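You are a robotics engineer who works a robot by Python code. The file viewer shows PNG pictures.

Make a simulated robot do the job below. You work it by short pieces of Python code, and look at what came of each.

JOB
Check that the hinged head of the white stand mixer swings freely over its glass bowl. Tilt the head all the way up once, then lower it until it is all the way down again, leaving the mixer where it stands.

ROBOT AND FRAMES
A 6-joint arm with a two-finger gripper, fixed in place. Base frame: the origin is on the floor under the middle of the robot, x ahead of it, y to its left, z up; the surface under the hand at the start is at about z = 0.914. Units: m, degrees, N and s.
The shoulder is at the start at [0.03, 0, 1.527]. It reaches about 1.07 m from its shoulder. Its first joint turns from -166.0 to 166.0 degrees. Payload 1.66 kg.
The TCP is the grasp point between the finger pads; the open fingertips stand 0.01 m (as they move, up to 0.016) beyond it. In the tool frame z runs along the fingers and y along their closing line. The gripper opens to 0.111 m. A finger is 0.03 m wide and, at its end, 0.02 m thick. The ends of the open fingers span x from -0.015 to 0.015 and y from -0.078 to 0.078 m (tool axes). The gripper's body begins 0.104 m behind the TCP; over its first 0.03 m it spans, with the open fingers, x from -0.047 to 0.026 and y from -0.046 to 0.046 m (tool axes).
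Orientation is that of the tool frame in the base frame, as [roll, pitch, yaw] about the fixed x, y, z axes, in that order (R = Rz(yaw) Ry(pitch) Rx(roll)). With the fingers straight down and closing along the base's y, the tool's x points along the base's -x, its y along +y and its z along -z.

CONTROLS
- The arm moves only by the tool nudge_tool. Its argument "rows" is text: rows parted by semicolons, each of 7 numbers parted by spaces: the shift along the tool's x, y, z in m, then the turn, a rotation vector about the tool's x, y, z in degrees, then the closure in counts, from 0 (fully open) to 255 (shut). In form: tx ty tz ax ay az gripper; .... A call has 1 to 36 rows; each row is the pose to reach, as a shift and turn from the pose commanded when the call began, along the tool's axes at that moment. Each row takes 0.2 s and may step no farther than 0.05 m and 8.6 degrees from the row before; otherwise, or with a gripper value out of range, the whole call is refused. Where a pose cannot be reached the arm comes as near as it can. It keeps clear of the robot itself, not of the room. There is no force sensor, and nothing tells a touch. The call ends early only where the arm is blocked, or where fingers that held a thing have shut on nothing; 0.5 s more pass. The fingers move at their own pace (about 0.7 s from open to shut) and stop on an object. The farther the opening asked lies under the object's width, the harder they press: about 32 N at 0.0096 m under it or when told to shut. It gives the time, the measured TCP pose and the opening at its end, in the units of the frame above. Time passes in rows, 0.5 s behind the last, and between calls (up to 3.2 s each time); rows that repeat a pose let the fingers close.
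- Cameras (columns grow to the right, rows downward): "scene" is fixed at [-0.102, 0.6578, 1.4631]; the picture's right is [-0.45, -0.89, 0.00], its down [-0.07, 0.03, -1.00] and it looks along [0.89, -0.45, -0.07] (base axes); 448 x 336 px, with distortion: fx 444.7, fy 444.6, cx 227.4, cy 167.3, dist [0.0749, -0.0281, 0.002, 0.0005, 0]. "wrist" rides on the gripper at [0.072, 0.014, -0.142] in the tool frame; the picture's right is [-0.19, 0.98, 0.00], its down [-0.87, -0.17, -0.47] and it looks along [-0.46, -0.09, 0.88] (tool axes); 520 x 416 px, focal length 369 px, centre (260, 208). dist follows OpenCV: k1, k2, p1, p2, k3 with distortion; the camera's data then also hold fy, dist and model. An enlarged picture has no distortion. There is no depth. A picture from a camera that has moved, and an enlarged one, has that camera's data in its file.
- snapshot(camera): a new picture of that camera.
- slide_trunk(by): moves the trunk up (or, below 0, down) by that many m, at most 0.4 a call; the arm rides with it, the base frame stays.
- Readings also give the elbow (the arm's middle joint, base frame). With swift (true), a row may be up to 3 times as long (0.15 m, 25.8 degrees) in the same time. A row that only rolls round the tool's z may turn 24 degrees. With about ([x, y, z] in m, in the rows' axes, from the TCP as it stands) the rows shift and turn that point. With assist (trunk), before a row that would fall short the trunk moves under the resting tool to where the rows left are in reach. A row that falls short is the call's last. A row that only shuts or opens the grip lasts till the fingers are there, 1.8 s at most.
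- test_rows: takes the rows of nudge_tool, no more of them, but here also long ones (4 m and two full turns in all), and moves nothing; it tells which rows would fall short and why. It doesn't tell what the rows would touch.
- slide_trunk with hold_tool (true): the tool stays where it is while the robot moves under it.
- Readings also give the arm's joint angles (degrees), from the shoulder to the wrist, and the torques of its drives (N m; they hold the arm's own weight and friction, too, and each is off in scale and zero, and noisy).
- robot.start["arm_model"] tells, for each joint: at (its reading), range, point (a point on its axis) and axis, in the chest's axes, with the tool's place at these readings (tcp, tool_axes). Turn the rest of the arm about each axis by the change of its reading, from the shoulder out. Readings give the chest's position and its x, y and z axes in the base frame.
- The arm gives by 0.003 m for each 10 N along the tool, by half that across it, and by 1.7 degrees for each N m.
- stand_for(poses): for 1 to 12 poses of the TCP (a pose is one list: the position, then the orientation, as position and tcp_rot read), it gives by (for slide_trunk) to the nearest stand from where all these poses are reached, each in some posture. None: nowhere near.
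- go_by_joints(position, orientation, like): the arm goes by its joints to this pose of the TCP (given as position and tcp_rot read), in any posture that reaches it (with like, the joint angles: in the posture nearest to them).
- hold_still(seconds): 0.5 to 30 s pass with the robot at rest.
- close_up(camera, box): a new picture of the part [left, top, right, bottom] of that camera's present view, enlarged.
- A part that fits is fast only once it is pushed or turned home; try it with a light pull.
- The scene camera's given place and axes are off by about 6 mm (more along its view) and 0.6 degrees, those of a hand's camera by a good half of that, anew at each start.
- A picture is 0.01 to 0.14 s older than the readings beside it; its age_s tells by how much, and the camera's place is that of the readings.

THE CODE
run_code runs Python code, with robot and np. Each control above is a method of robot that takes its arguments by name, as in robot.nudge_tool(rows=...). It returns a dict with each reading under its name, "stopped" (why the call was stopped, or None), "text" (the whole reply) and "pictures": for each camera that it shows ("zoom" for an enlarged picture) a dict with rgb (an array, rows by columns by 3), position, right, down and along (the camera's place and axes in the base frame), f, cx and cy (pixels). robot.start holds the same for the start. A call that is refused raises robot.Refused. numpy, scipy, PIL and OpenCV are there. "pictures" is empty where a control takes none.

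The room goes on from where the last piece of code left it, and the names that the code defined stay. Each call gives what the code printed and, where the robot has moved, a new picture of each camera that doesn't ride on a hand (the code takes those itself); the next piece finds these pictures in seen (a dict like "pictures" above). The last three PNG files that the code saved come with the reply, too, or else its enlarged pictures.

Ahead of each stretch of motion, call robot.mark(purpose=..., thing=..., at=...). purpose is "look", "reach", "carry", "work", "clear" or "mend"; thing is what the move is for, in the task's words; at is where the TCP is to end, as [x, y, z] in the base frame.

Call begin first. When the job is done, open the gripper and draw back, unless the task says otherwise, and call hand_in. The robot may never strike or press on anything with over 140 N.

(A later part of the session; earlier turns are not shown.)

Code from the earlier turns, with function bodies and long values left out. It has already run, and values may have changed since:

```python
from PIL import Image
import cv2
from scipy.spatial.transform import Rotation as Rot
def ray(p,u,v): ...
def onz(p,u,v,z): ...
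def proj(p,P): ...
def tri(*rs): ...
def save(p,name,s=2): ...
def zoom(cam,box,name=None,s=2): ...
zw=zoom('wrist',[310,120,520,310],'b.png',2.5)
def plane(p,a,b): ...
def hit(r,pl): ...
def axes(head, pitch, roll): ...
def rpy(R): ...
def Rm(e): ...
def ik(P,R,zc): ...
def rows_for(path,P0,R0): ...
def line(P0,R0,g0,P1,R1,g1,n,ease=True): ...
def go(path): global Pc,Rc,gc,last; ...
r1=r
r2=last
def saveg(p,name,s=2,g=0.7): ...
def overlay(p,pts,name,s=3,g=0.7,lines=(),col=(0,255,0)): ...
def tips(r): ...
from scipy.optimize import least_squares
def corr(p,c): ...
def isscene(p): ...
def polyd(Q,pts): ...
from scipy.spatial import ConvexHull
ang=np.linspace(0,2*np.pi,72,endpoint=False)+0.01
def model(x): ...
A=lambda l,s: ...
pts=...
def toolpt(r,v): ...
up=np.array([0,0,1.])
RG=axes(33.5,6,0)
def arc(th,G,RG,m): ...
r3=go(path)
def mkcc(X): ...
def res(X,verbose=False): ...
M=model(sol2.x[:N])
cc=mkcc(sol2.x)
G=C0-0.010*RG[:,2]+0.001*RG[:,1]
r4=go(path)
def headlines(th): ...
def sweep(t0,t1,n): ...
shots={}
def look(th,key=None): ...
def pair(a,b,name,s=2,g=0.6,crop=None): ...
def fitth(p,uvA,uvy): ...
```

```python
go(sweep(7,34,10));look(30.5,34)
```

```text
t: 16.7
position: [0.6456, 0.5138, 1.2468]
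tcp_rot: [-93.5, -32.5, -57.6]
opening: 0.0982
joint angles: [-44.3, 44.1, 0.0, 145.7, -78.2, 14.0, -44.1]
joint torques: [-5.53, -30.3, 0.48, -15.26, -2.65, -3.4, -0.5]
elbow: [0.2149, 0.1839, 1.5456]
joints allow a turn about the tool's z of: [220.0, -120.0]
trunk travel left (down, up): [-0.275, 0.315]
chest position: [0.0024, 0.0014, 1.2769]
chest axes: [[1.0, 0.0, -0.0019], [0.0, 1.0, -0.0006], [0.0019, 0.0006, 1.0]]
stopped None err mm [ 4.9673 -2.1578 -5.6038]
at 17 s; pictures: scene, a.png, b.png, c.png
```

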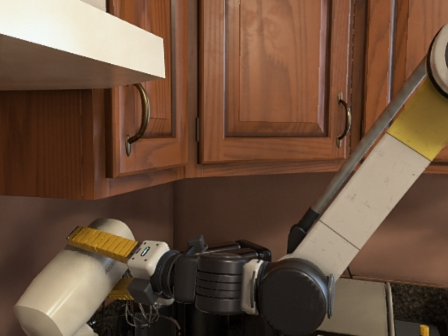

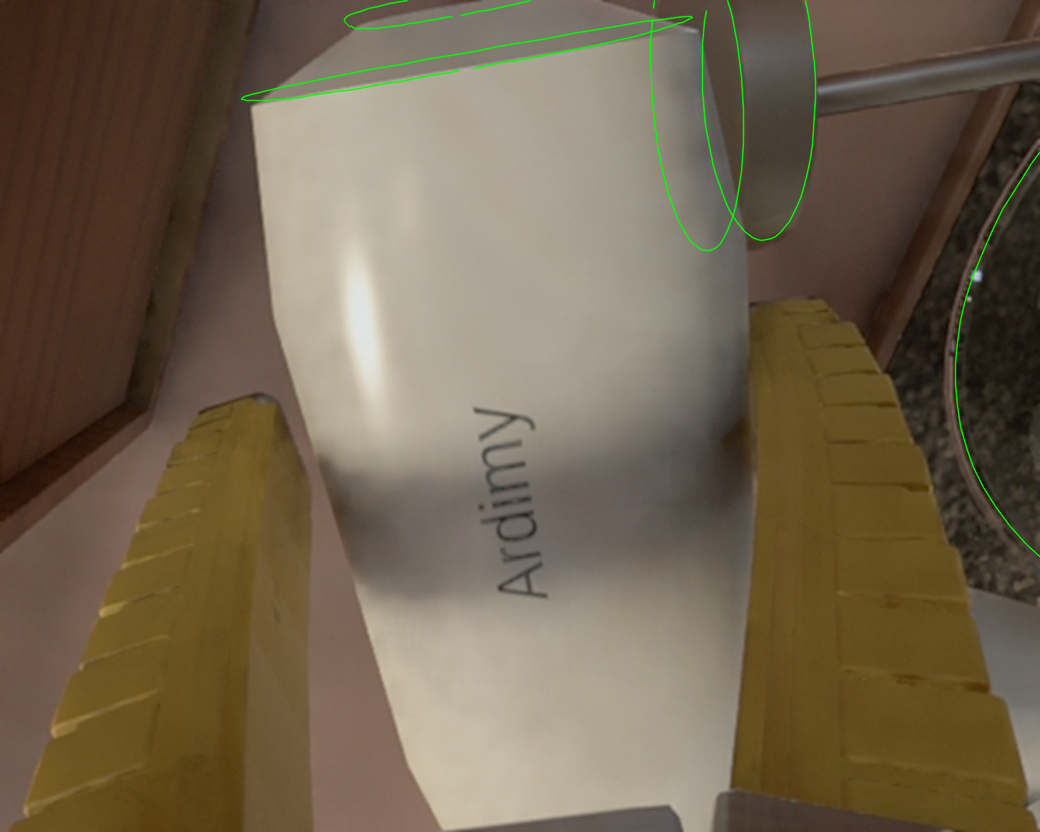

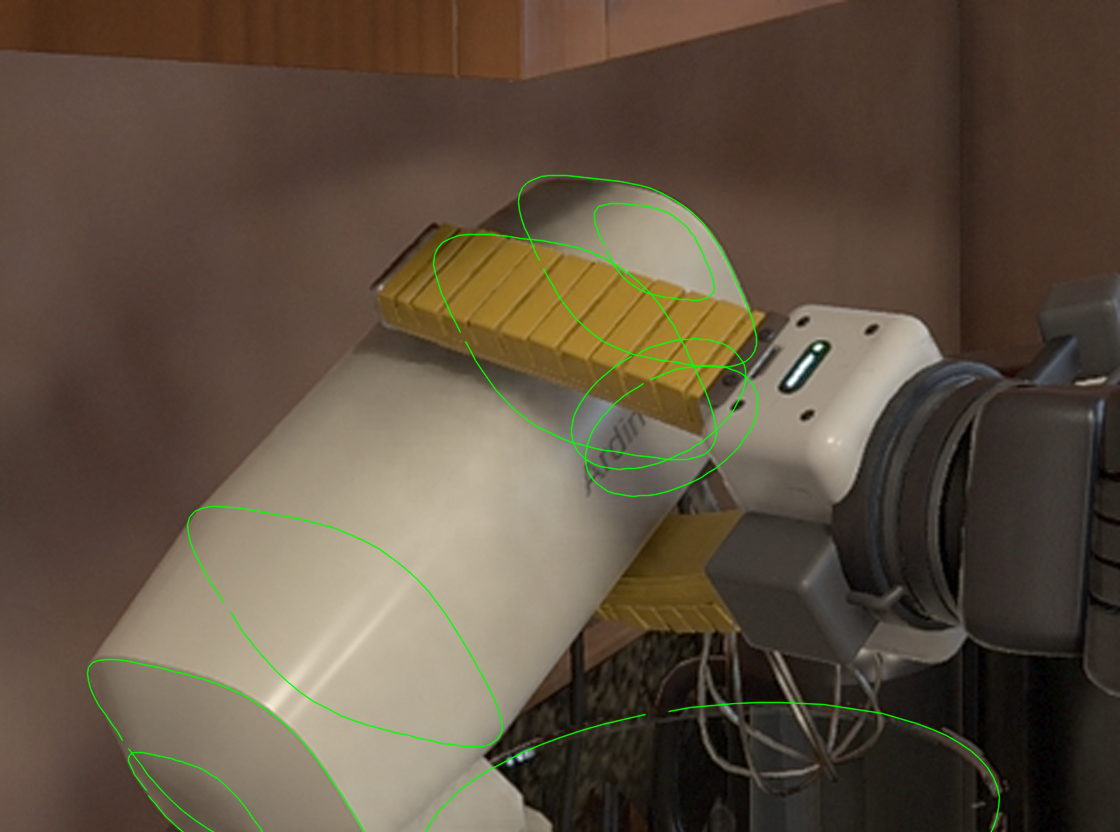

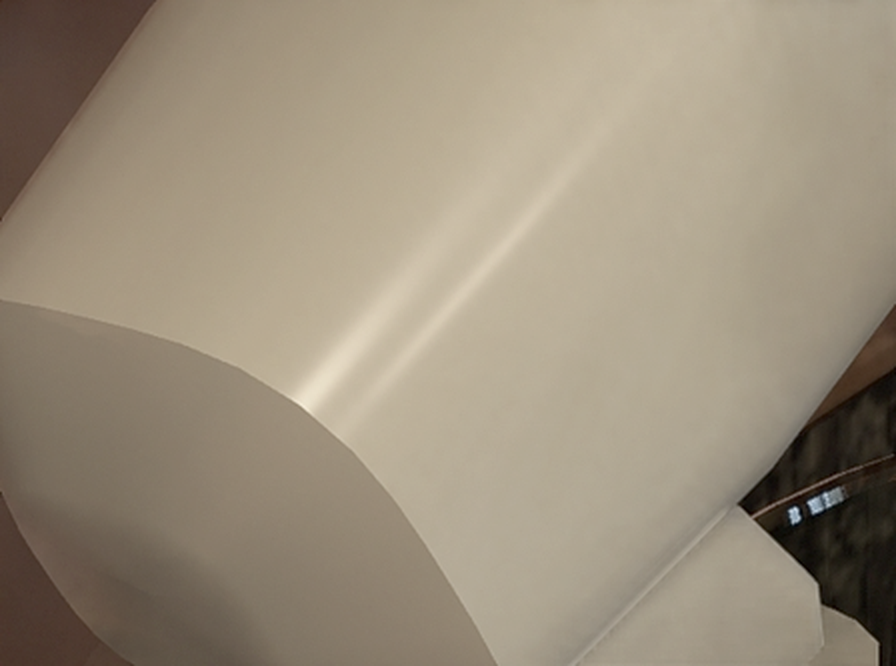

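```python
def gray(p): return cv2.GaussianBlur(cv2.cvtColor(p['rgb'],cv2.COLOR_RGB2GRAY).astype(np.float32),(0,0),0.8)
def shift(a,b,box,m=25):
    x0,y0,x1,y1=box;ga=gray(a);gb=cv2.copyMakeBorder(gray(b),m,m,m,m,cv2.BORDER_REPLICATE)
    c=cv2.matchTemplate(gb[y0:y1+2*m,x0:x1+2*m],ga[y0:y1,x0:x1],cv2.TM_CCOEFF_NORMED)
    j,i=np.unravel_index(c.argmax(),c.shape);dx=dy=0
    if 0<i<2*m: dx=0.5*(c[j,i-1]-c[j,i+1])/(c[j,i-1]-2*c[j,i]+c[j,i+1])
    if 0<j<2*m: dy=0.5*(c[j-1,i]-c[j+1,i])/(c[j-1,i]-2*c[j,i]+c[j+1,i])
    return np.round([i+dx-m,j+dy-m,c.max()],2)
def report(k,th):
    w,z,z2,z3,r=shots[k];P,R=arc(th,G,RG,M)
    sh=shift(shots[34][0],w,(228,195,282,308),60)
    t,_=fitth(w,(547/2+sh[0],597/2+sh[1]),(474/2+sh[0],409/2+sh[1]))
    print(k,'head',t.round(1),'lag(tool,mm)',(R.T@(np.array(r['position'])-P)*1000).round(1),'open',r['opening'],'tq',r['joint torques'],
      '\n   text',sh,'column',shift(shots[34][2],z2,(414,298,446,330),15),'bowl',shift(shots[34][1],z,(372,288,404,330),8))
report(7,7);report(34,34)
go(sweep(34,40,3));look(36.5,40);report(40,40)
```

```text
7 head [4.5] lag(tool,mm) [0.1 7.2 3.8] open 0.0994 tq [-0.44, -32.28, 0.45, -15.3, -1.62, -5.11, -0.46] 
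   text [-38.81 -40.5    0.74] column [0.01 0.16 0.99] bowl [-0.23 -8.    0.35]
34 head [30.5] lag(tool,mm) [0.6 7.  3.5] open 0.0982 tq [-5.53, -30.3, 0.48, -15.26, -2.65, -3.4, -0.5] 
   text [-0. -0.  1.] column [0. 0. 1.] bowl [ 0. -0.  1.]
t: 17.7
position: [0.6392, 0.5245, 1.2546]
tcp_rot: [-93.1, -38.5, -57.8]
opening: 0.0982
joint angles: [-45.5, 43.5, 0.0, 144.8, -81.4, 15.4, -46.7]
joint torques: [-6.82, -30.02, 0.63, -15.49, -2.79, -3.29, -0.6]
elbow: [0.2114, 0.1842, 1.5502]
joints allow a turn about the tool's z of: [220.0, -120.0]
trunk travel left (down, up): [-0.275, 0.315]
chest position: [0.0025, 0.0012, 1.2769]
chest axes: [[1.0, -0.0001, -0.002], [0.0001, 1.0, -0.0004], [0.002, 0.0004, 1.0]]
stopped None err mm [ 5.5581 -0.7758 -5.4621]
40 head [36.1] lag(tool,mm) [-0.7  6.3  4.6] open 0.0982 tq [-6.82, -30.02, 0.63, -15.49, -2.79, -3.29, -0.6] 
   text [-0.25  0.6   0.87] column [-0.04  0.07  1.  ] bowl [-0.01 -0.    1.  ]
at 18 s; pictures: scene, a.png, b.png, c.png
```

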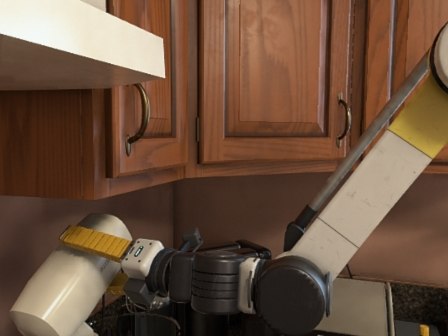

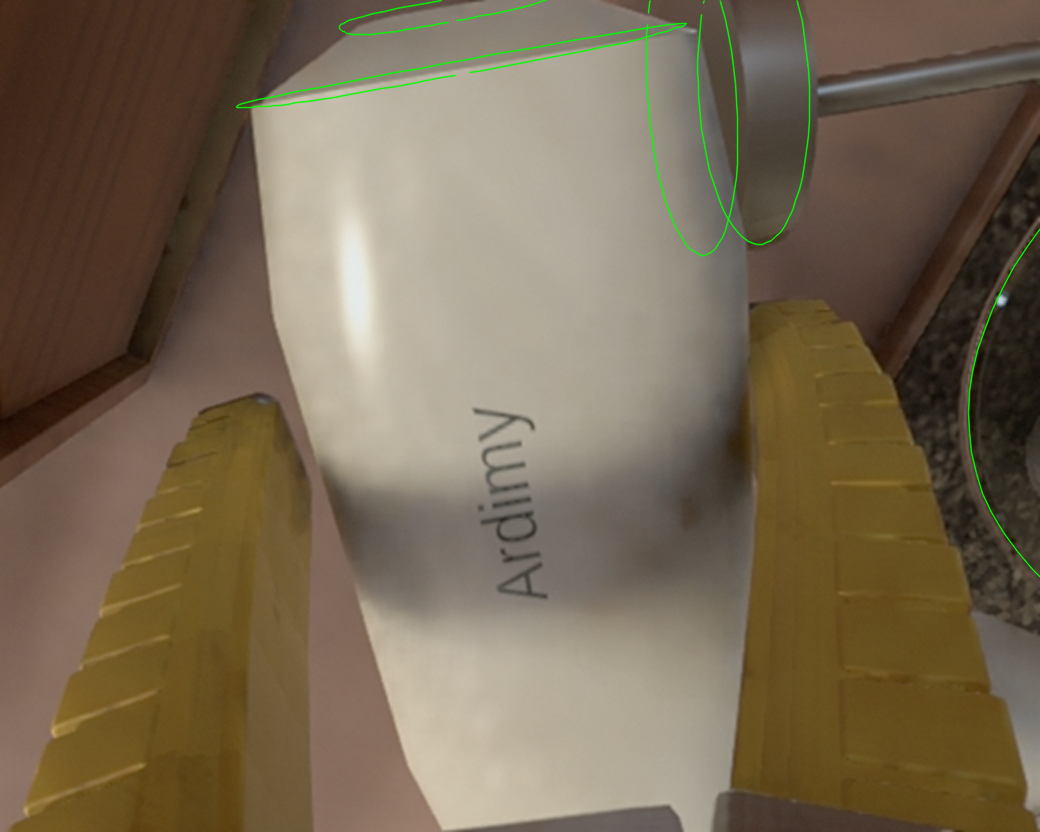

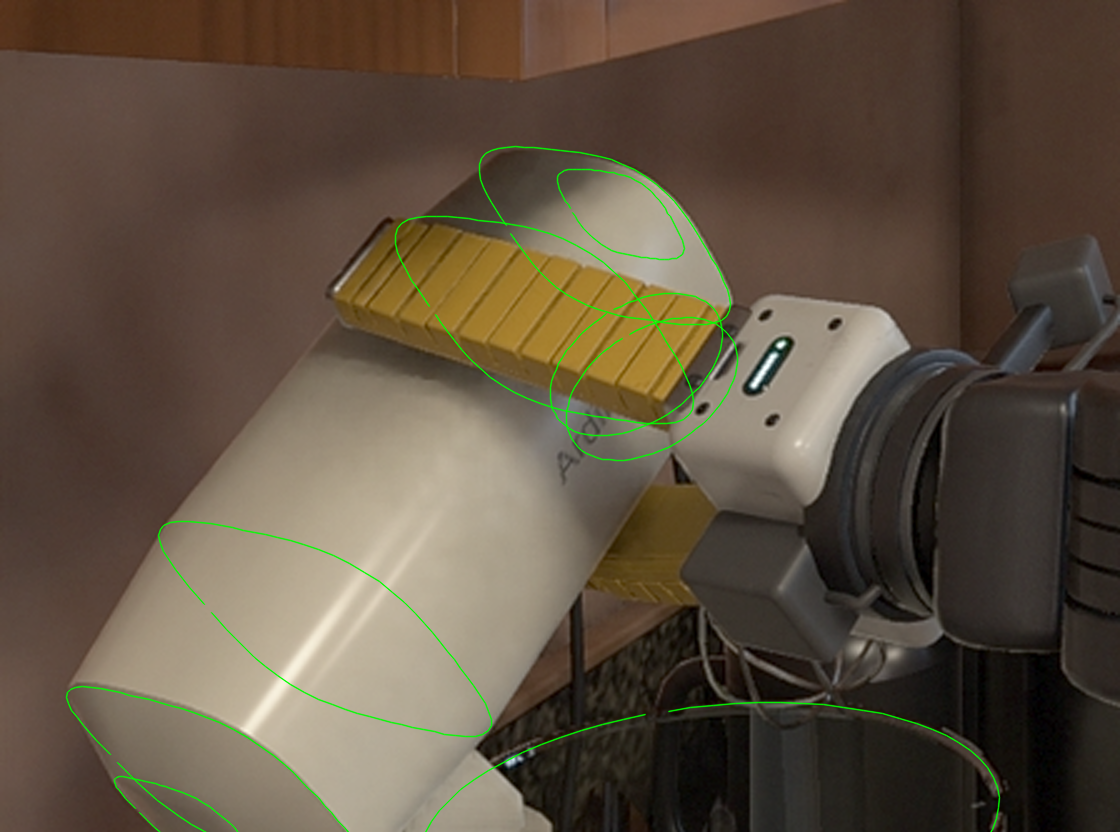

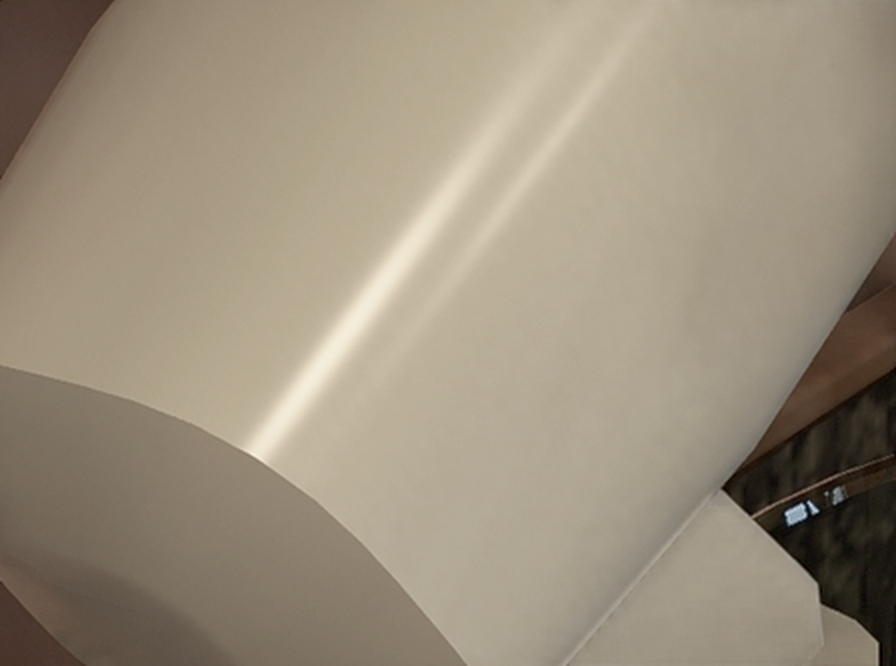

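```python
go(sweep(40,46,3));look(42.3,46);report(46,46)
```

```text
t: 18.6
position: [0.6283, 0.5338, 1.2594]
tcp_rot: [-92.4, -44.2, -58.2]
opening: 0.0982
joint angles: [-47.0, 43.3, 0.0, 144.4, -84.6, 17.0, -49.5]
joint torques: [-4.96, -30.58, 0.41, -17.64, -3.68, -2.5, -0.97]
elbow: [0.2054, 0.1873, 1.5521]
joints allow a turn about the tool's z of: [220.0, -120.0]
trunk travel left (down, up): [-0.275, 0.315]
chest position: [0.0023, 0.0015, 1.2768]
chest axes: [[1.0, 0.0, -0.0018], [0.0, 1.0, -0.0007], [0.0018, 0.0007, 1.0]]
stopped None err mm [ 2.091  -1.3831 -7.0607]
46 head [39.1] lag(tool,mm) [-3.5  6.5  1.3] open 0.0982 tq [-4.96, -30.58, 0.41, -17.64, -3.68, -2.5, -0.97] 
   text [36.49 17.17  0.85] column [-15.     6.15   0.71] bowl [ 4.03 -1.69  0.92]
at 19 s; pictures: scene, a.png, b.png, c.png
```

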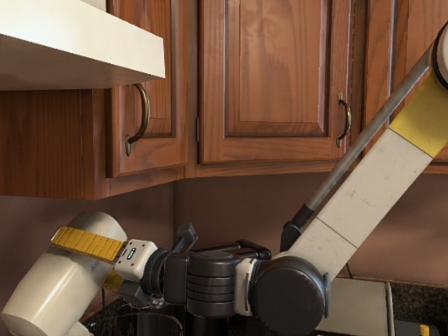

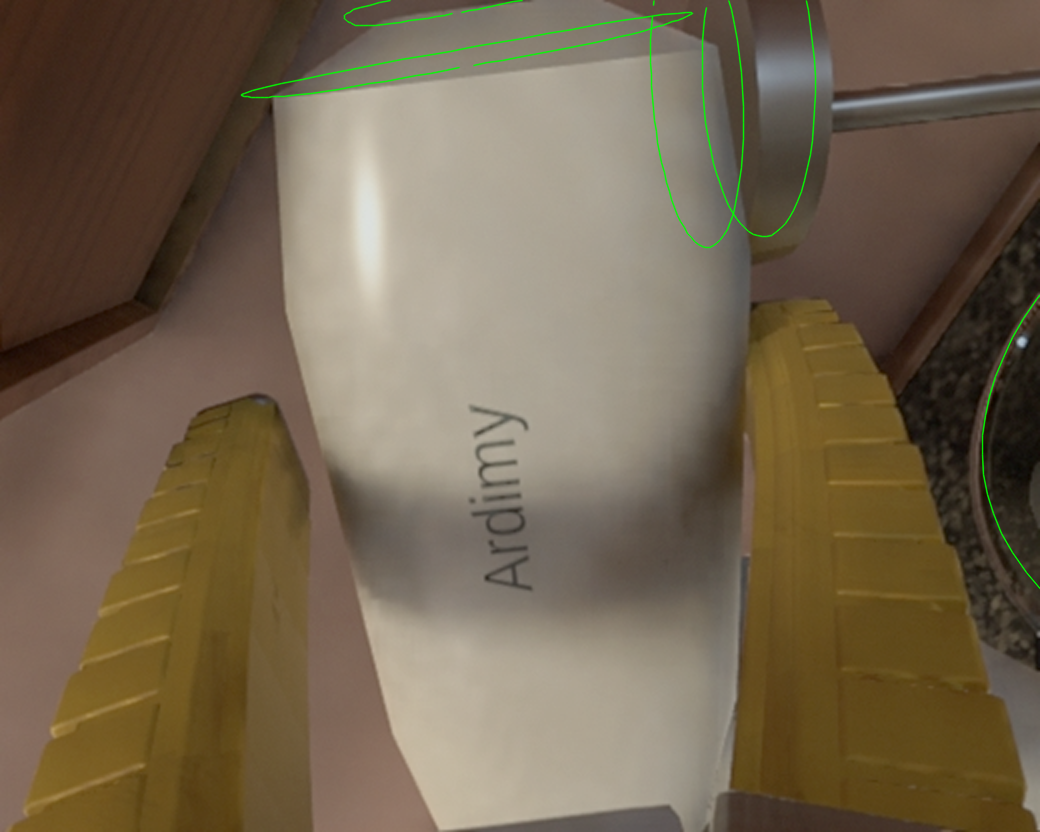

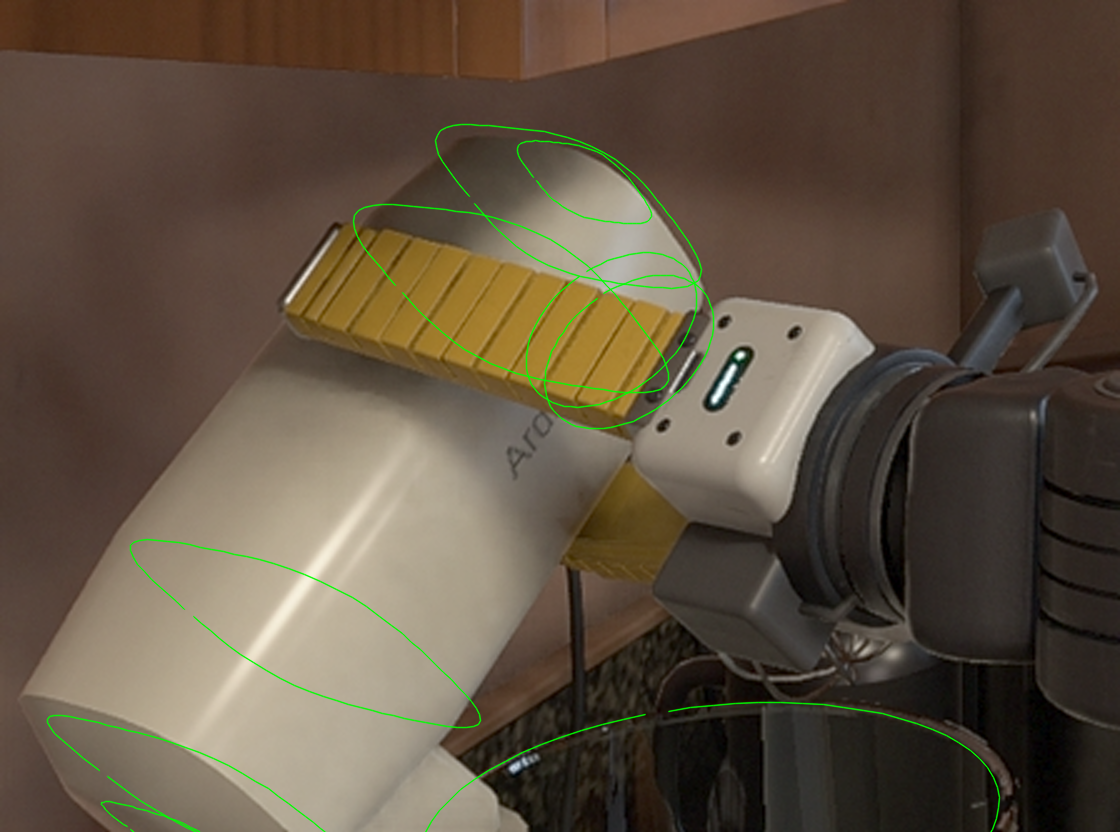

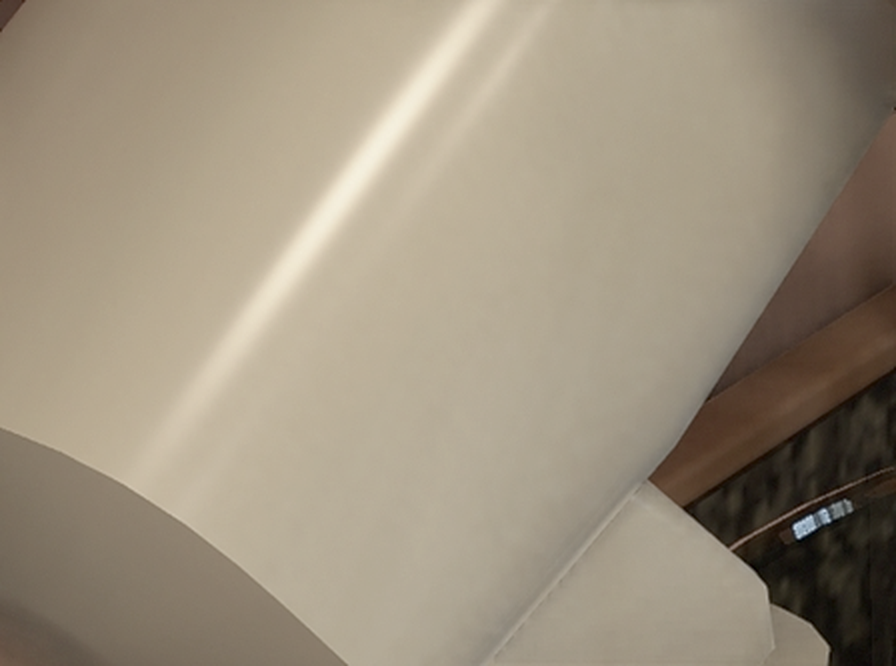

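```python
k46a=zoom('scene',[0,200,140,336]);saveg(k46a,'a.png',3)
k46b=zoom('scene',[65,270,195,336]);saveg(k46b,'b.png',3,0.55)
k46c=zoom('wrist',[0,0,520,416]);saveg(k46c,'c.png',2.5)
```

```text
at 19 s; pictures: a.png, b.png, c.png
```

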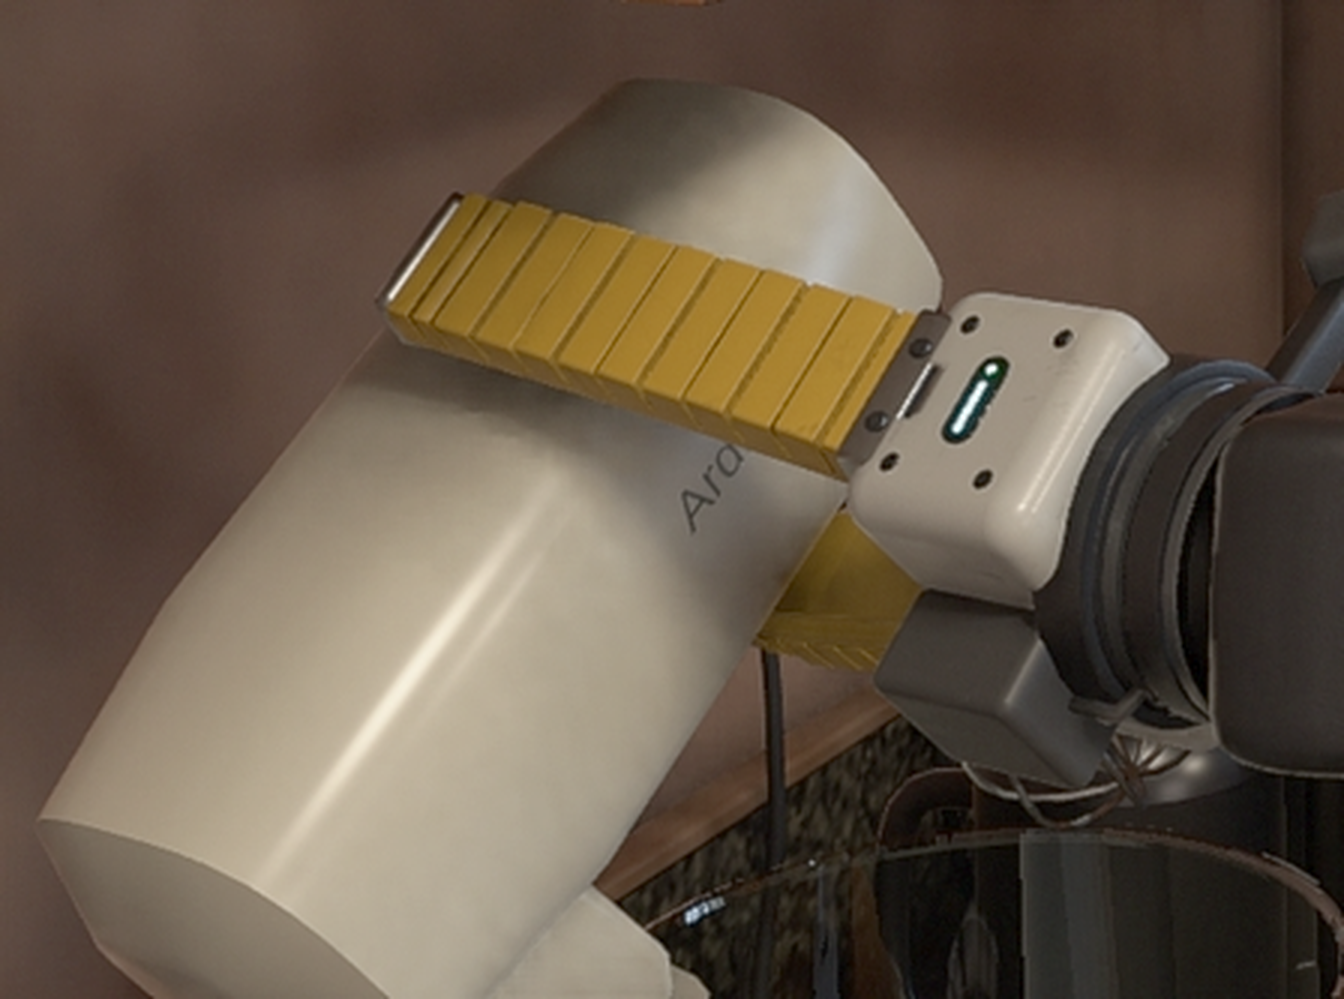

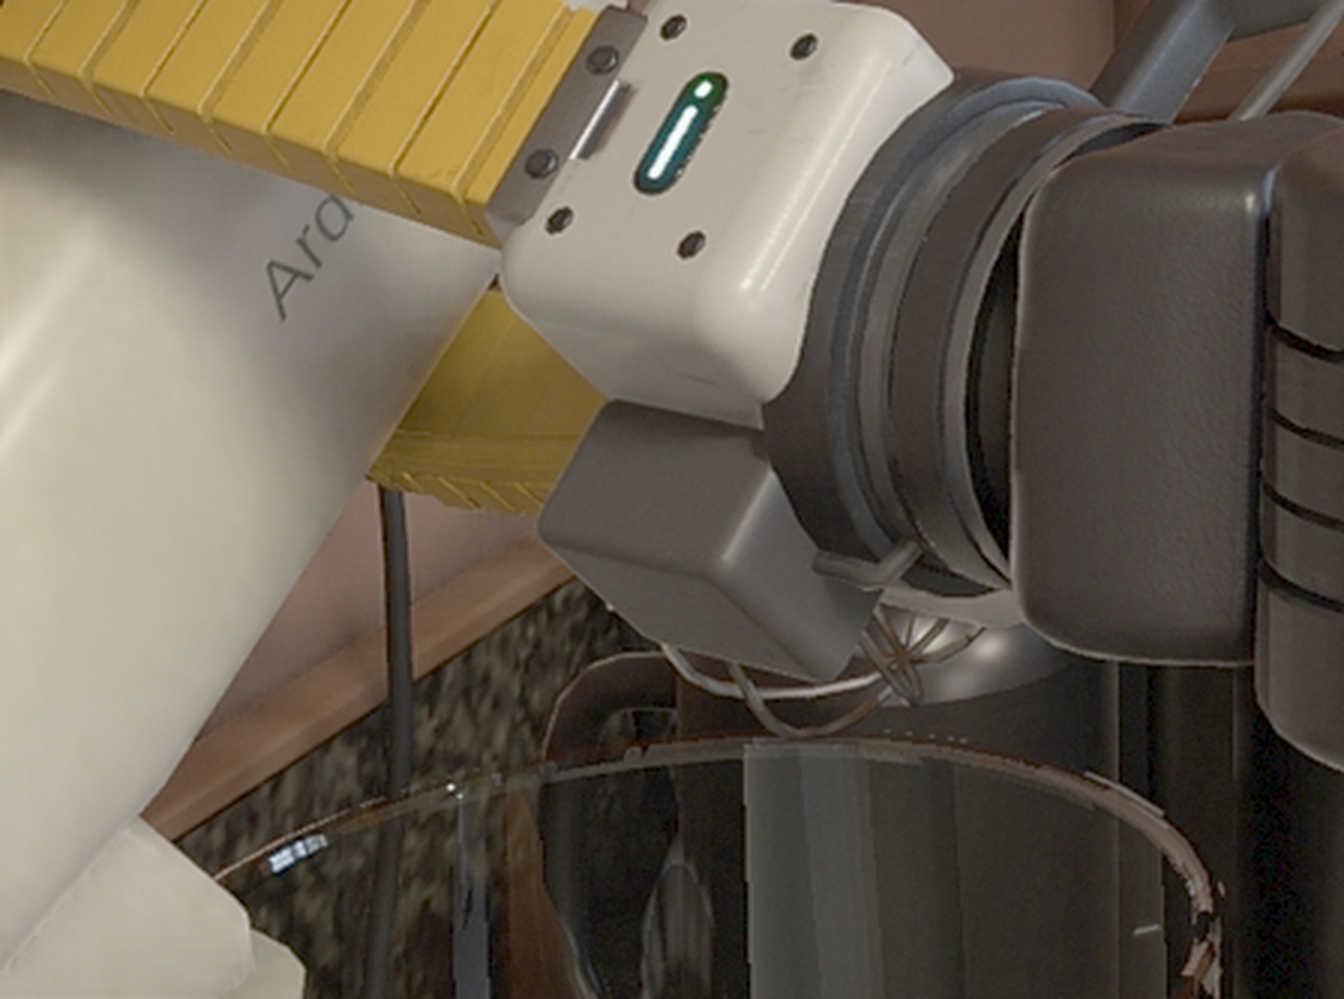

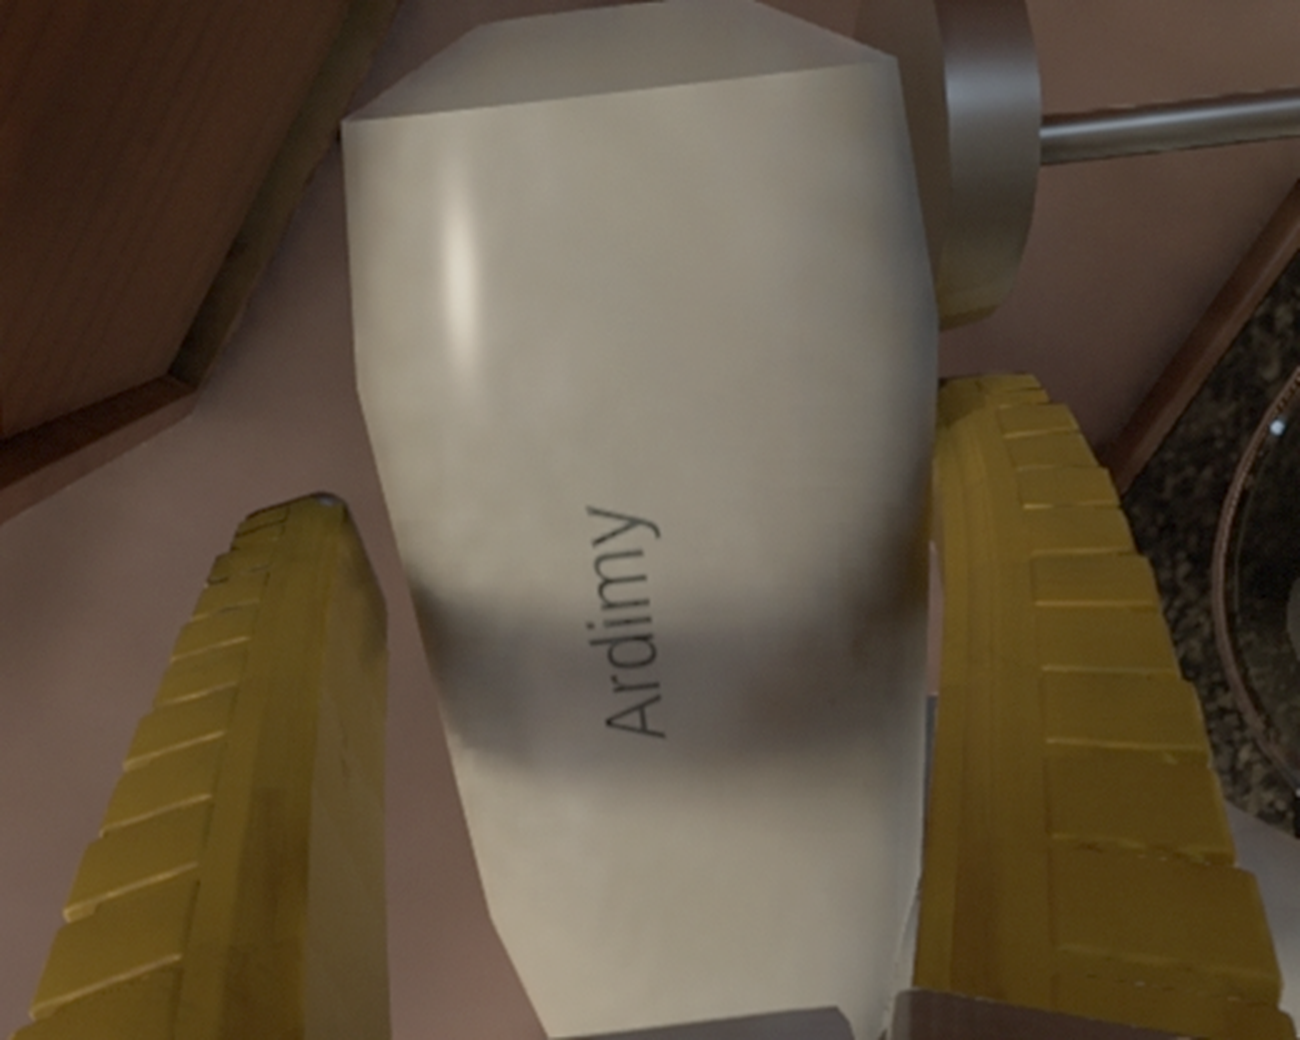

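```python
saveg(shots[40][0],'a.png',2.5)
pair(shots[40][3],shots[46][3],'b.png',2.5,0.45,crop=(0,150,448,333))
ims=[(255*(shots[k][2]['rgb'][213:333,288:448]/255.)**0.7).astype(np.uint8) for k in (7,34,40,46)]
Image.fromarray(cv2.resize(np.vstack([np.hstack(ims[:2]),np.hstack(ims[2:])]),None,fx=4,fy=4,interpolation=cv2.INTER_CUBIC)).save('c.png')
```

```text
at 19 s; pictures: a.png, b.png, c.png
```

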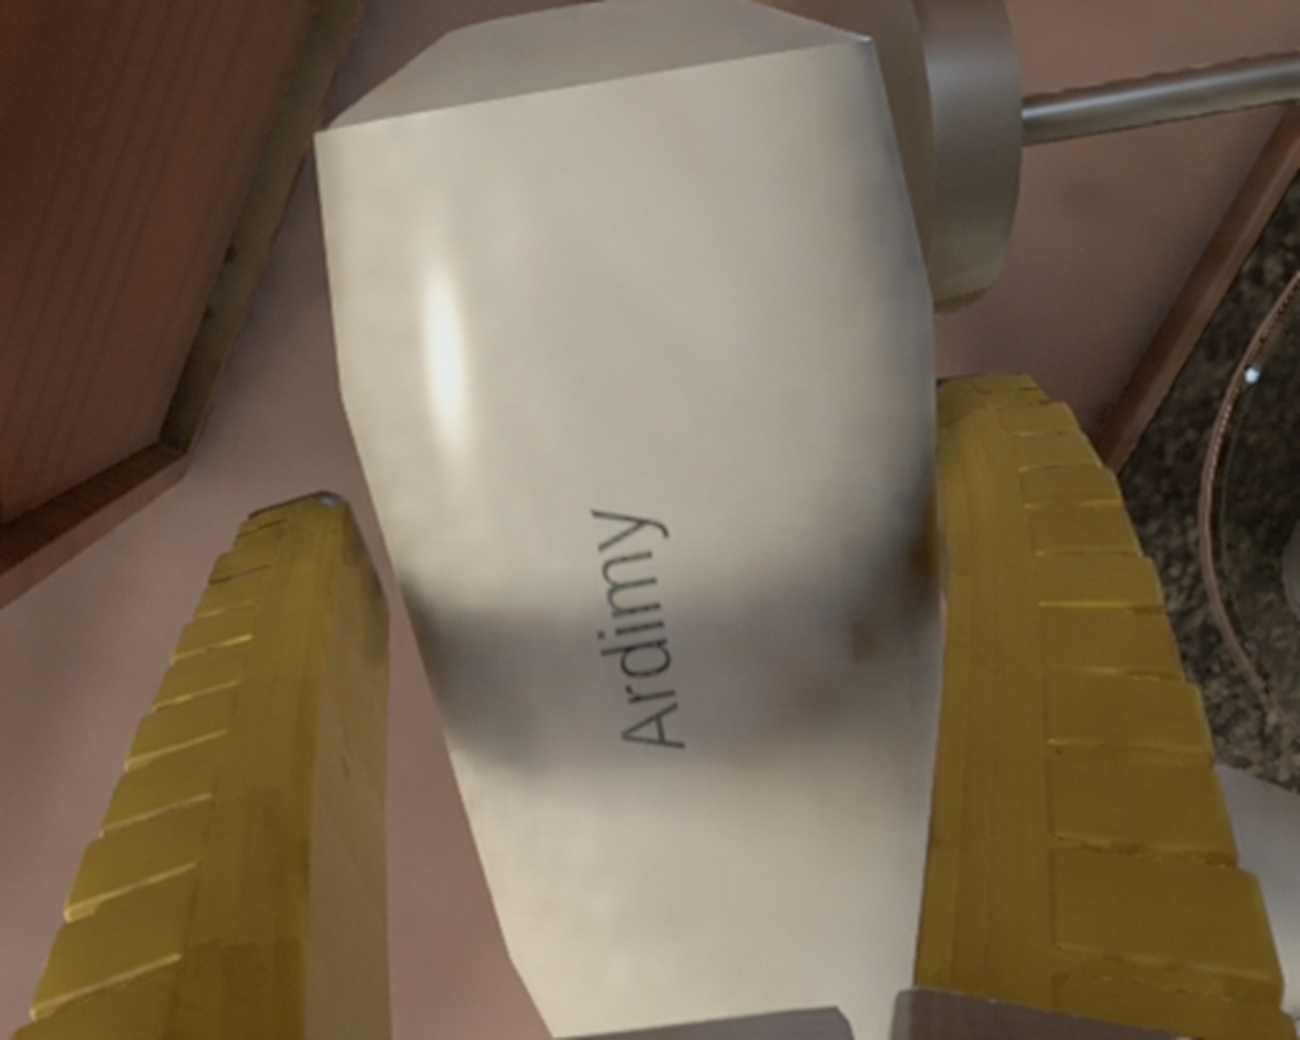

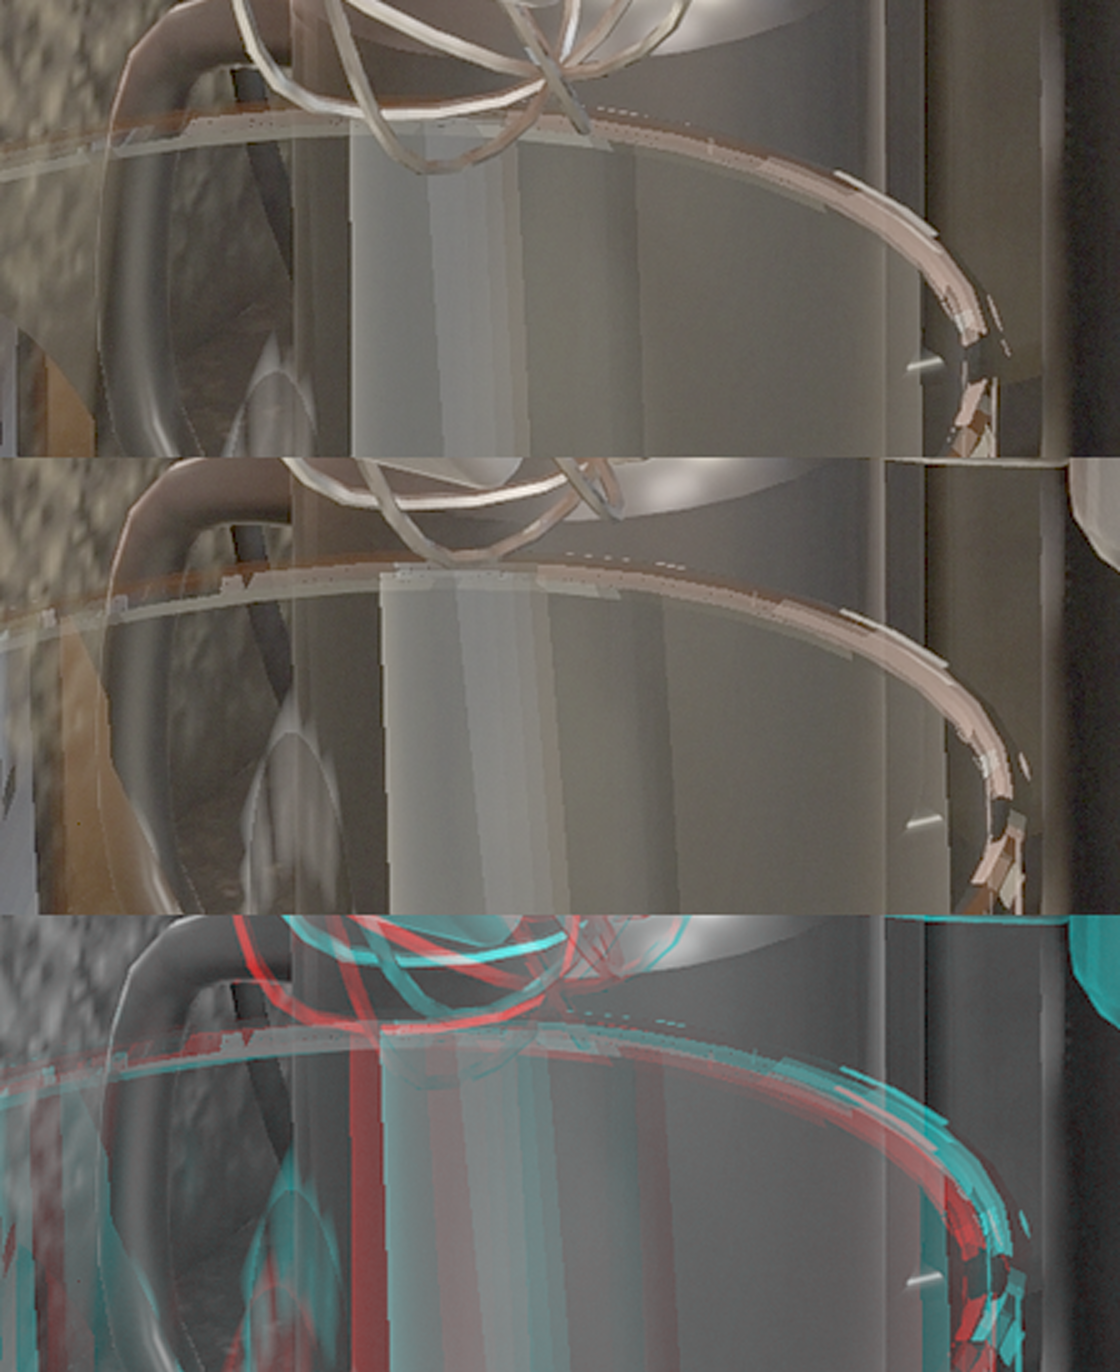

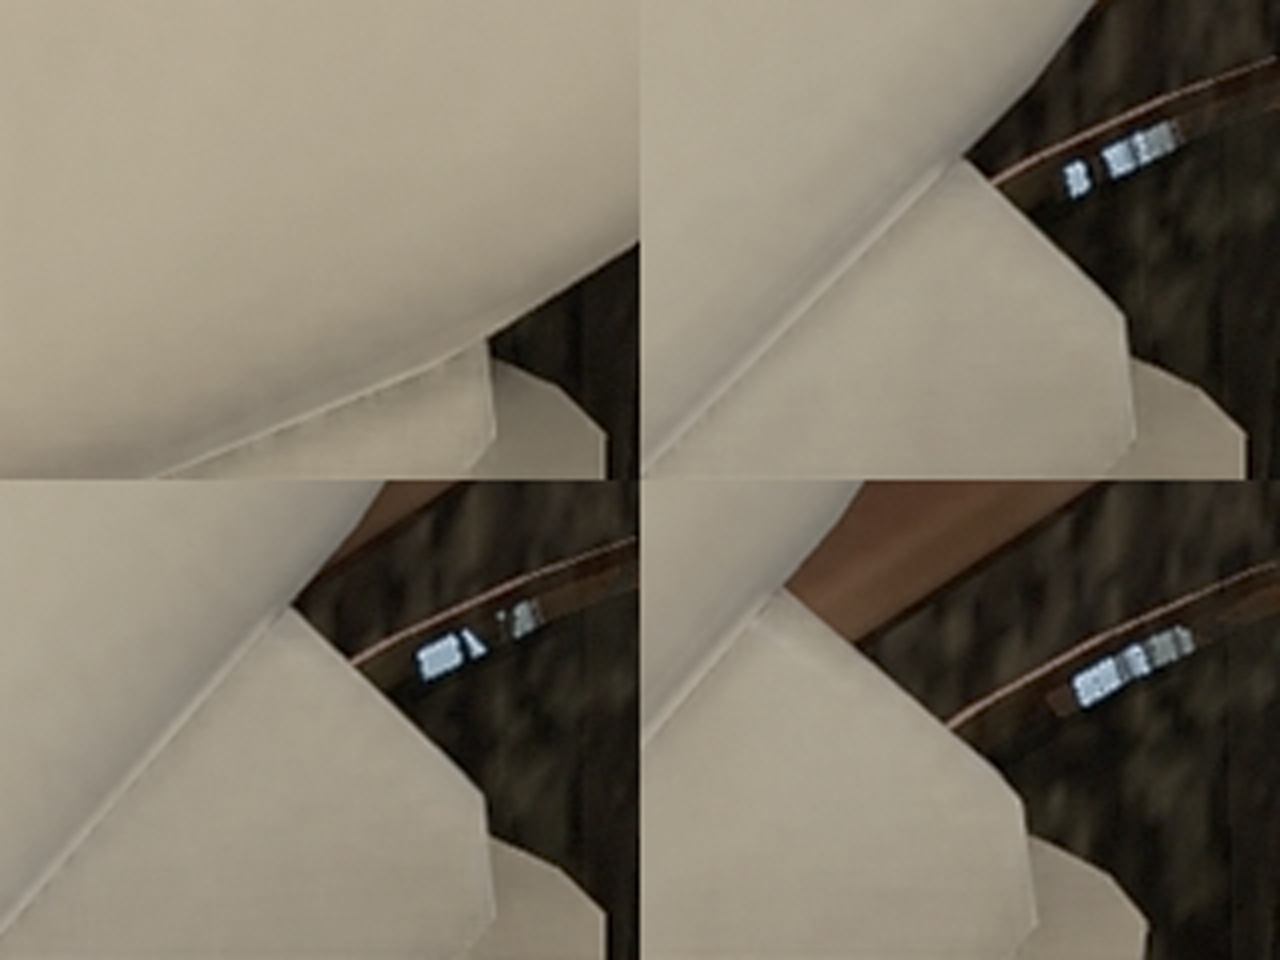

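```python
PA,_=tri(*[ray(cc(q),u,v) for q,u,v in pts[0]]);Py,_=tri(*[ray(cc(q),u,v) for q,u,v in pts[1]])
WT=np.r_[M['C'][:2],M['zw']]
B=np.c_[M['f'],M['s'],up]
def loc(P): return (P-M['H'])@B
z40=shots[40]
colc=onz(cc(z40[2]),288+606/4,213+434/4,M['H'][2]-0.010);print('column corner',loc(colc))
chk=hit(ray(cc(z40[2]),288+484/4,213+318/4),(M['H']-0.024*M['s'],M['s']));print('cheek corner',loc(chk),'cheek foot',loc(hit(ray(cc(z40[2]),288+495/4,213+435/4),(M['H']-0.024*M['s'],M['s']))))
for uv in [(487,339),(322,156),(292,124)]: print('cheek',loc(hit(ray(cc(z40[2]),288+uv[0]/4,213+uv[1]/4),(M['H']-0.024*M['s'],M['s']))))
print('base corners',[loc(onz(cc(zw),u/2.5,v/2.5,0.925)) for u,v in [(260,405),(690,75),(790,80),(930,230),(222,490),(255,580)]])
def TB(x,P): return (np.atleast_2d(P)-M['H'])@Rot.from_rotvec(B@np.radians(x[3:6])).as_matrix().T+M['H']+B@x[:3]
def TH(x,P): return TB(x,(np.atleast_2d(P)-M['H'])@Rot.from_rotvec(-M['s']*np.radians(x[6])).as_matrix().T+M['H'])
def fitstate(D,th):
    def f(x,v=False):
        out=[];allp=TH(x,np.vstack(M['rings']))
        for kind,p,obj,q,sg in D:
            c=cc(p)
            if not isscene(p): c=corr(c,x[7:13])
            if kind=='sil':
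                Q=proj(c,allp);Q=Q[ConvexHull(Q).vertices];e=polyd(Q,q)
            elif kind=='hl': e=polyd(proj(c,TH(x,obj)),q)
            elif kind=='bl': e=polyd(proj(c,TB(x,obj)),q)
            elif kind=='hp': e=(proj(c,TH(x,obj))-q).ravel()
            elif kind=='bp': e=(proj(c,TB(x,obj))-q).ravel()
            out.append(e/p['f']/sg)
            if v: print(kind,np.round(out[-1],1))
        out.append(x[7:13]/np.array([0.001]*3+[0.004]*3))
        return np.concatenate(out)
    s=least_squares(f,np.r_[np.zeros(6),th,np.zeros(6)],x_scale=[0.002]*3+[1]*4+[0.002]*6,loss='soft_l1');f(s.x,True)
    sd=np.sqrt(np.diag(np.linalg.pinv(s.jac.T@s.jac)))
    print('shift mm',s.x[:3]*1000,'roll,pitch,yaw',s.x[3:6],'head',s.x[6],'+-',sd[3:7]);return s.x
rimtop=np.array([onz(cc(z40[3]),u/2.5,150+v/2.5,M['rimz']) for u,v in [(0,172),(200,133),(400,121),(600,133),(800,190),(900,250),(960,340)]]+[onz(cc(z40[2]),288+u/4,213+v/4,M['rimz']) for u,v in [(355,183),(500,108),(635,60)]])
s_=least_squares(lambda c:np.hypot(*(rimtop[:,:2]-c[:2]).T)-c[2],[*M['C'][:2],0.09]);print('rim',s_.x,M['C'],s_.fun)
rimI=np.c_[s_.x[0]+s_.x[2]*np.cos(ang),s_.x[1]+s_.x[2]*np.sin(ang),M['rimz']+0*ang]
z46=shots[46]
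D46=[('sil',k46a,None,A([(38,820),(100,712),(165,603),(260,480),(350,368),(500,188),(620,81),(700,81),(780,97),(840,136),(890,190),(941,270),(830,522),(750,645),(680,755),(612,858),(96,942)],3),0.0007),
 ('hl',k46a,M['rings'][1],A([(120,829),(200,857),(280,908),(355,990)],3),0.0007),
 ('hp',k46b,PA,A([(280,322)],3),0.0005),('hp',k46b,WT,A([(899,661)],3),0.002),
 ('sil',k46c,None,A([(342,122),(357,385),(420,640),(491,915),(548,1030),(480,26),(760,3),(894,57),(937,315)],2.5),0.004),
 ('hl',k46c,M['rings'][4],A([(450,113),(600,97),(800,72)],2.5),0.004),
 ('hp',k46c,np.array([PA,Py]),A([(666,737),(587,508)],2.5),0.004),
 ('bp',z46[2],np.array([colc,chk]),np.array([(288+508/4,213+447/4),(288+382/4,213+323/4)]),0.0004),
 ('bl',z46[3],rimI,np.array([(u/2.5,150+(v-457.5)/2.5) for u,v in [(0,636),(200,593),(400,574),(600,585),(800,630),(900,680),(985,790)]]),0.001),
 ('bl',z46[2],rimI,np.array([(288+(u-640)/4,213+(v-480)/4) for u,v in [(950,725),(1100,640),(1275,566)]]),0.0007)]
x46=fitstate(D46,41)
D40=[('sil',z40[1],None,A([(66,690),(160,530),(250,420),(330,325),(430,203),(490,153),(580,154),(660,190),(730,297),(600,555),(490,727)],2.5),0.0015),
 ('sil',z40[2],None,A([(110,0),(3,175),(893,240),(820,350),(755,450)],2),0.0007),
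 ('hl',z40[2],M['rings'][1],A([(5,367),(150,402),(260,457),(370,550),(465,660)],2),0.0007),
 ('hp',z40[1],PA,A([(563,484)],2.5),0.001),('hp',z40[3],WT,np.array([(552/2.5,150+75/2.5)]),0.002),
 ('sil',z40[0],None,A([(315,134),(341,395),(420,660),(511,957),(550,1030),(455,33),(750,0),(872,38),(930,295)],2.5),0.004),
 ('hl',z40[0],M['rings'][4],A([(450,109),(600,83),(800,50)],2.5),0.004),
 ('hp',z40[0],np.array([PA,Py]),A([(685,748),(591,513)],2.5),0.004),
 ('bp',z40[2],np.array([colc,chk]),np.array([(288+606/4,213+434/4),(288+484/4,213+318/4)]),0.0004),
 ('bl',z40[3],rimI,proj(cc(z40[3]),rimtop),0.001)]
x40=fitstate(D40,36)
def jac(r):
    q=np.radians(r['joint angles']);h=-q[0];rad=np.array([np.cos(h),np.sin(h),0]);lat=np.array([-np.sin(h),np.cos(h),0])
    P=np.array(r['position']);R=Rm(r['tcp_rot']);d=0.25*R[:,2];a6=Rot.from_rotvec(rad*q[4]).apply(lat)
    J=[np.r_[np.cross(-up,P-[0.03,0,0]),-up],np.r_[0.3744*(np.cos(q[1])*rad-np.sin(q[1])*up),0,0,0],np.r_[0.3456*(np.cos(q[3])*rad-np.sin(q[3])*up),0,0,0],
       np.r_[np.cross(rad,d),rad],np.r_[np.cross(a6,d),a6],np.r_[0,0,0,R[:,2]]]
    return np.array(J)
tq=lambda r:np.array(r['joint torques'])[[0,1,3,4,5,6]]
free=[robot.start,r1,r2,r3,r4];gm=[]
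for j in range(6):
    X=np.array([[1,jac(r)[j,2]] for r in free]);y=np.array([tq(r)[j] for r in free]);c=np.linalg.lstsq(X,y,rcond=None)[0];gm.append(c);print(j,c,y-X@c)
gm=np.array(gm);gm[3]=(-0.26,gm[4,1])
def wrench(r,Hh=None):
    J=jac(r);t=tq(r)-gm[:,0]-gm[:,1]*J[:,2];sg=np.array([0.4,0.6,0.6,0.1,0.1,0.05]);R=Rm(r['tcp_rot'])
    W=np.linalg.lstsq(np.vstack([J/sg[:,None],np.c_[np.zeros((2,3)),R[:,:2].T]/0.4]),np.r_[t/sg,0,0],rcond=None)[0]
    Hh=M['H'] if Hh is None else Hh
    mo=lambda O:-(np.cross(np.array(r['position'])-O,W[:3])+W[3:])@M['s']
    print('F(f,s,up)',(W[:3]@B).round(1),'M',(W[3:]@B).round(2),'hinge Nm',round(mo(Hh),2),'tip Nm',round(mo(M['H']-0.01*M['f']-0.231*up),2))
for k in (7,34,40): wrench(shots[k][4])
wrench(z46[4],TB(x46,M['H'])[0])
```

```text
column corner [ 0.0726 -0.0238 -0.01  ]
cheek corner [ 0.0602 -0.024   0.0036] cheek foot [ 0.061  -0.024  -0.0052]
cheek [ 0.0605 -0.024   0.002 ]
cheek [ 0.0448 -0.024   0.0215]
cheek [ 0.0421 -0.024   0.0248]
base corners [array([ 0.2039, -0.0843, -0.2201]), array([ 0.0077, -0.0663, -0.2201]), array([-0.0156, -0.0376, -0.2201]), array([-0.0163,  0.0501, -0.2201]), array([ 0.2402, -0.0676, -0.2201]), array([ 0.2602, -0.0265, -0.2201])]
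rim [0.7016 0.4511 0.1008] [0.7089 0.4417 1.1451] [-0.0047 -0.0016  0.      0.0018  0.0008  0.0002 -0.0011 -0.0008  0.0022
  0.0032]
sil [ 0.7  0.3  0.7 -0.1  0.1  2.2 -0.6 -0.5 -0.8  0.3 -0.3 -0.2  0.5  0.3
 -0.5 -0.4 -0.6]
hl [-2.1 -1.8  0.6  7.2]
hp [-0.1 -0.1]
hp [1.8 0.1]
sil [-0.   0.1 -0.2  0.1  0.4  0.2  0.4  0.   0.7]
hl [ 0.   0.1 -0.5]
hp [-0.3  0.1  0.   0.1]
bp [ 2.8 -0.9 -0.2  0.8]
bl [-1.8 -0.6  0.4  0.5  0.7  0.6 -0.8]
bl [-2.3 -0.2  1.2]
shift mm [-6.8891  5.365   1.5523] roll,pitch,yaw [-0.977  -0.7079 -4.0586] head 37.96674195926828 +- [0.1787 0.1126 0.285  0.2236]
sil [-0.6 -0.3  0.2  1.  -0.5 -0.7 -0.1  0.8  0.3  0.7  0.4]
sil [-1.  -0.2 -0.6 -0.2 -0.1]
hl [-0.2 -1.2 -0.3  0.4  0.5]
hp [-0.3 -0.5]
hp [ 0.9 -0.1]
sil [-0.2  0.   0.   0.2  0.3  0.5 -0.3 -0.5  0.5]
hl [0.2 0.2 0.2]
hp [ 0.1  0.3  0.1 -0.4]
bp [-0.6 -0.2 -0.6 -0.2]
bl [-2.1 -0.7 -0.   0.8  0.4  0.  -1.2 -0.5  1.1  1.5]
shift mm [-0.9945 -0.7598  0.5391] roll,pitch,yaw [-0.0665 -0.0107  0.0538] head 35.690588736356226 +- [0.2221 0.1211 0.2729 0.2442]
0 [-0.302  0.   ] [ 0.182 -0.218  0.062 -0.218  0.192]
1 [-11.3041  45.3925] [-0.3146 -0.1842  0.3438  1.0519 -0.897 ]
2 [-5.5805 21.3866] [-0.012   0.3649 -0.4959  0.2557 -0.1127]
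3 [-0.2407  8.3831] [ 0.0035  0.0335 -0.0779  0.0485 -0.0077]
4 [-0.1161  5.9463] [-0.0056  0.0044  0.0045  0.0742 -0.0776]
5 [0.102 0.   ] [-0.002  0.028  0.018 -0.022 -0.022]
F(f,s,up) [-0.2  2.2 28.9] M [-0.49 -0.49  0.01] hinge Nm 3.97 tip Nm 4.3
F(f,s,up) [-6.4 -0.5 27.2] M [-0.19 -0.57  0.15] hinge Nm 3.49 tip Nm 5.24
F(f,s,up) [-8.  -0.8 26.2] M [-0.36 -0.64  0.15] hinge Nm 3.38 tip Nm 5.47
F(f,s,up) [-6.   2.4 31.1] M [-0.57 -0.99  0.07] hinge Nm 3.65 tip Nm 5.14
at 19 s; pictures: none, as the robot has not moved
```

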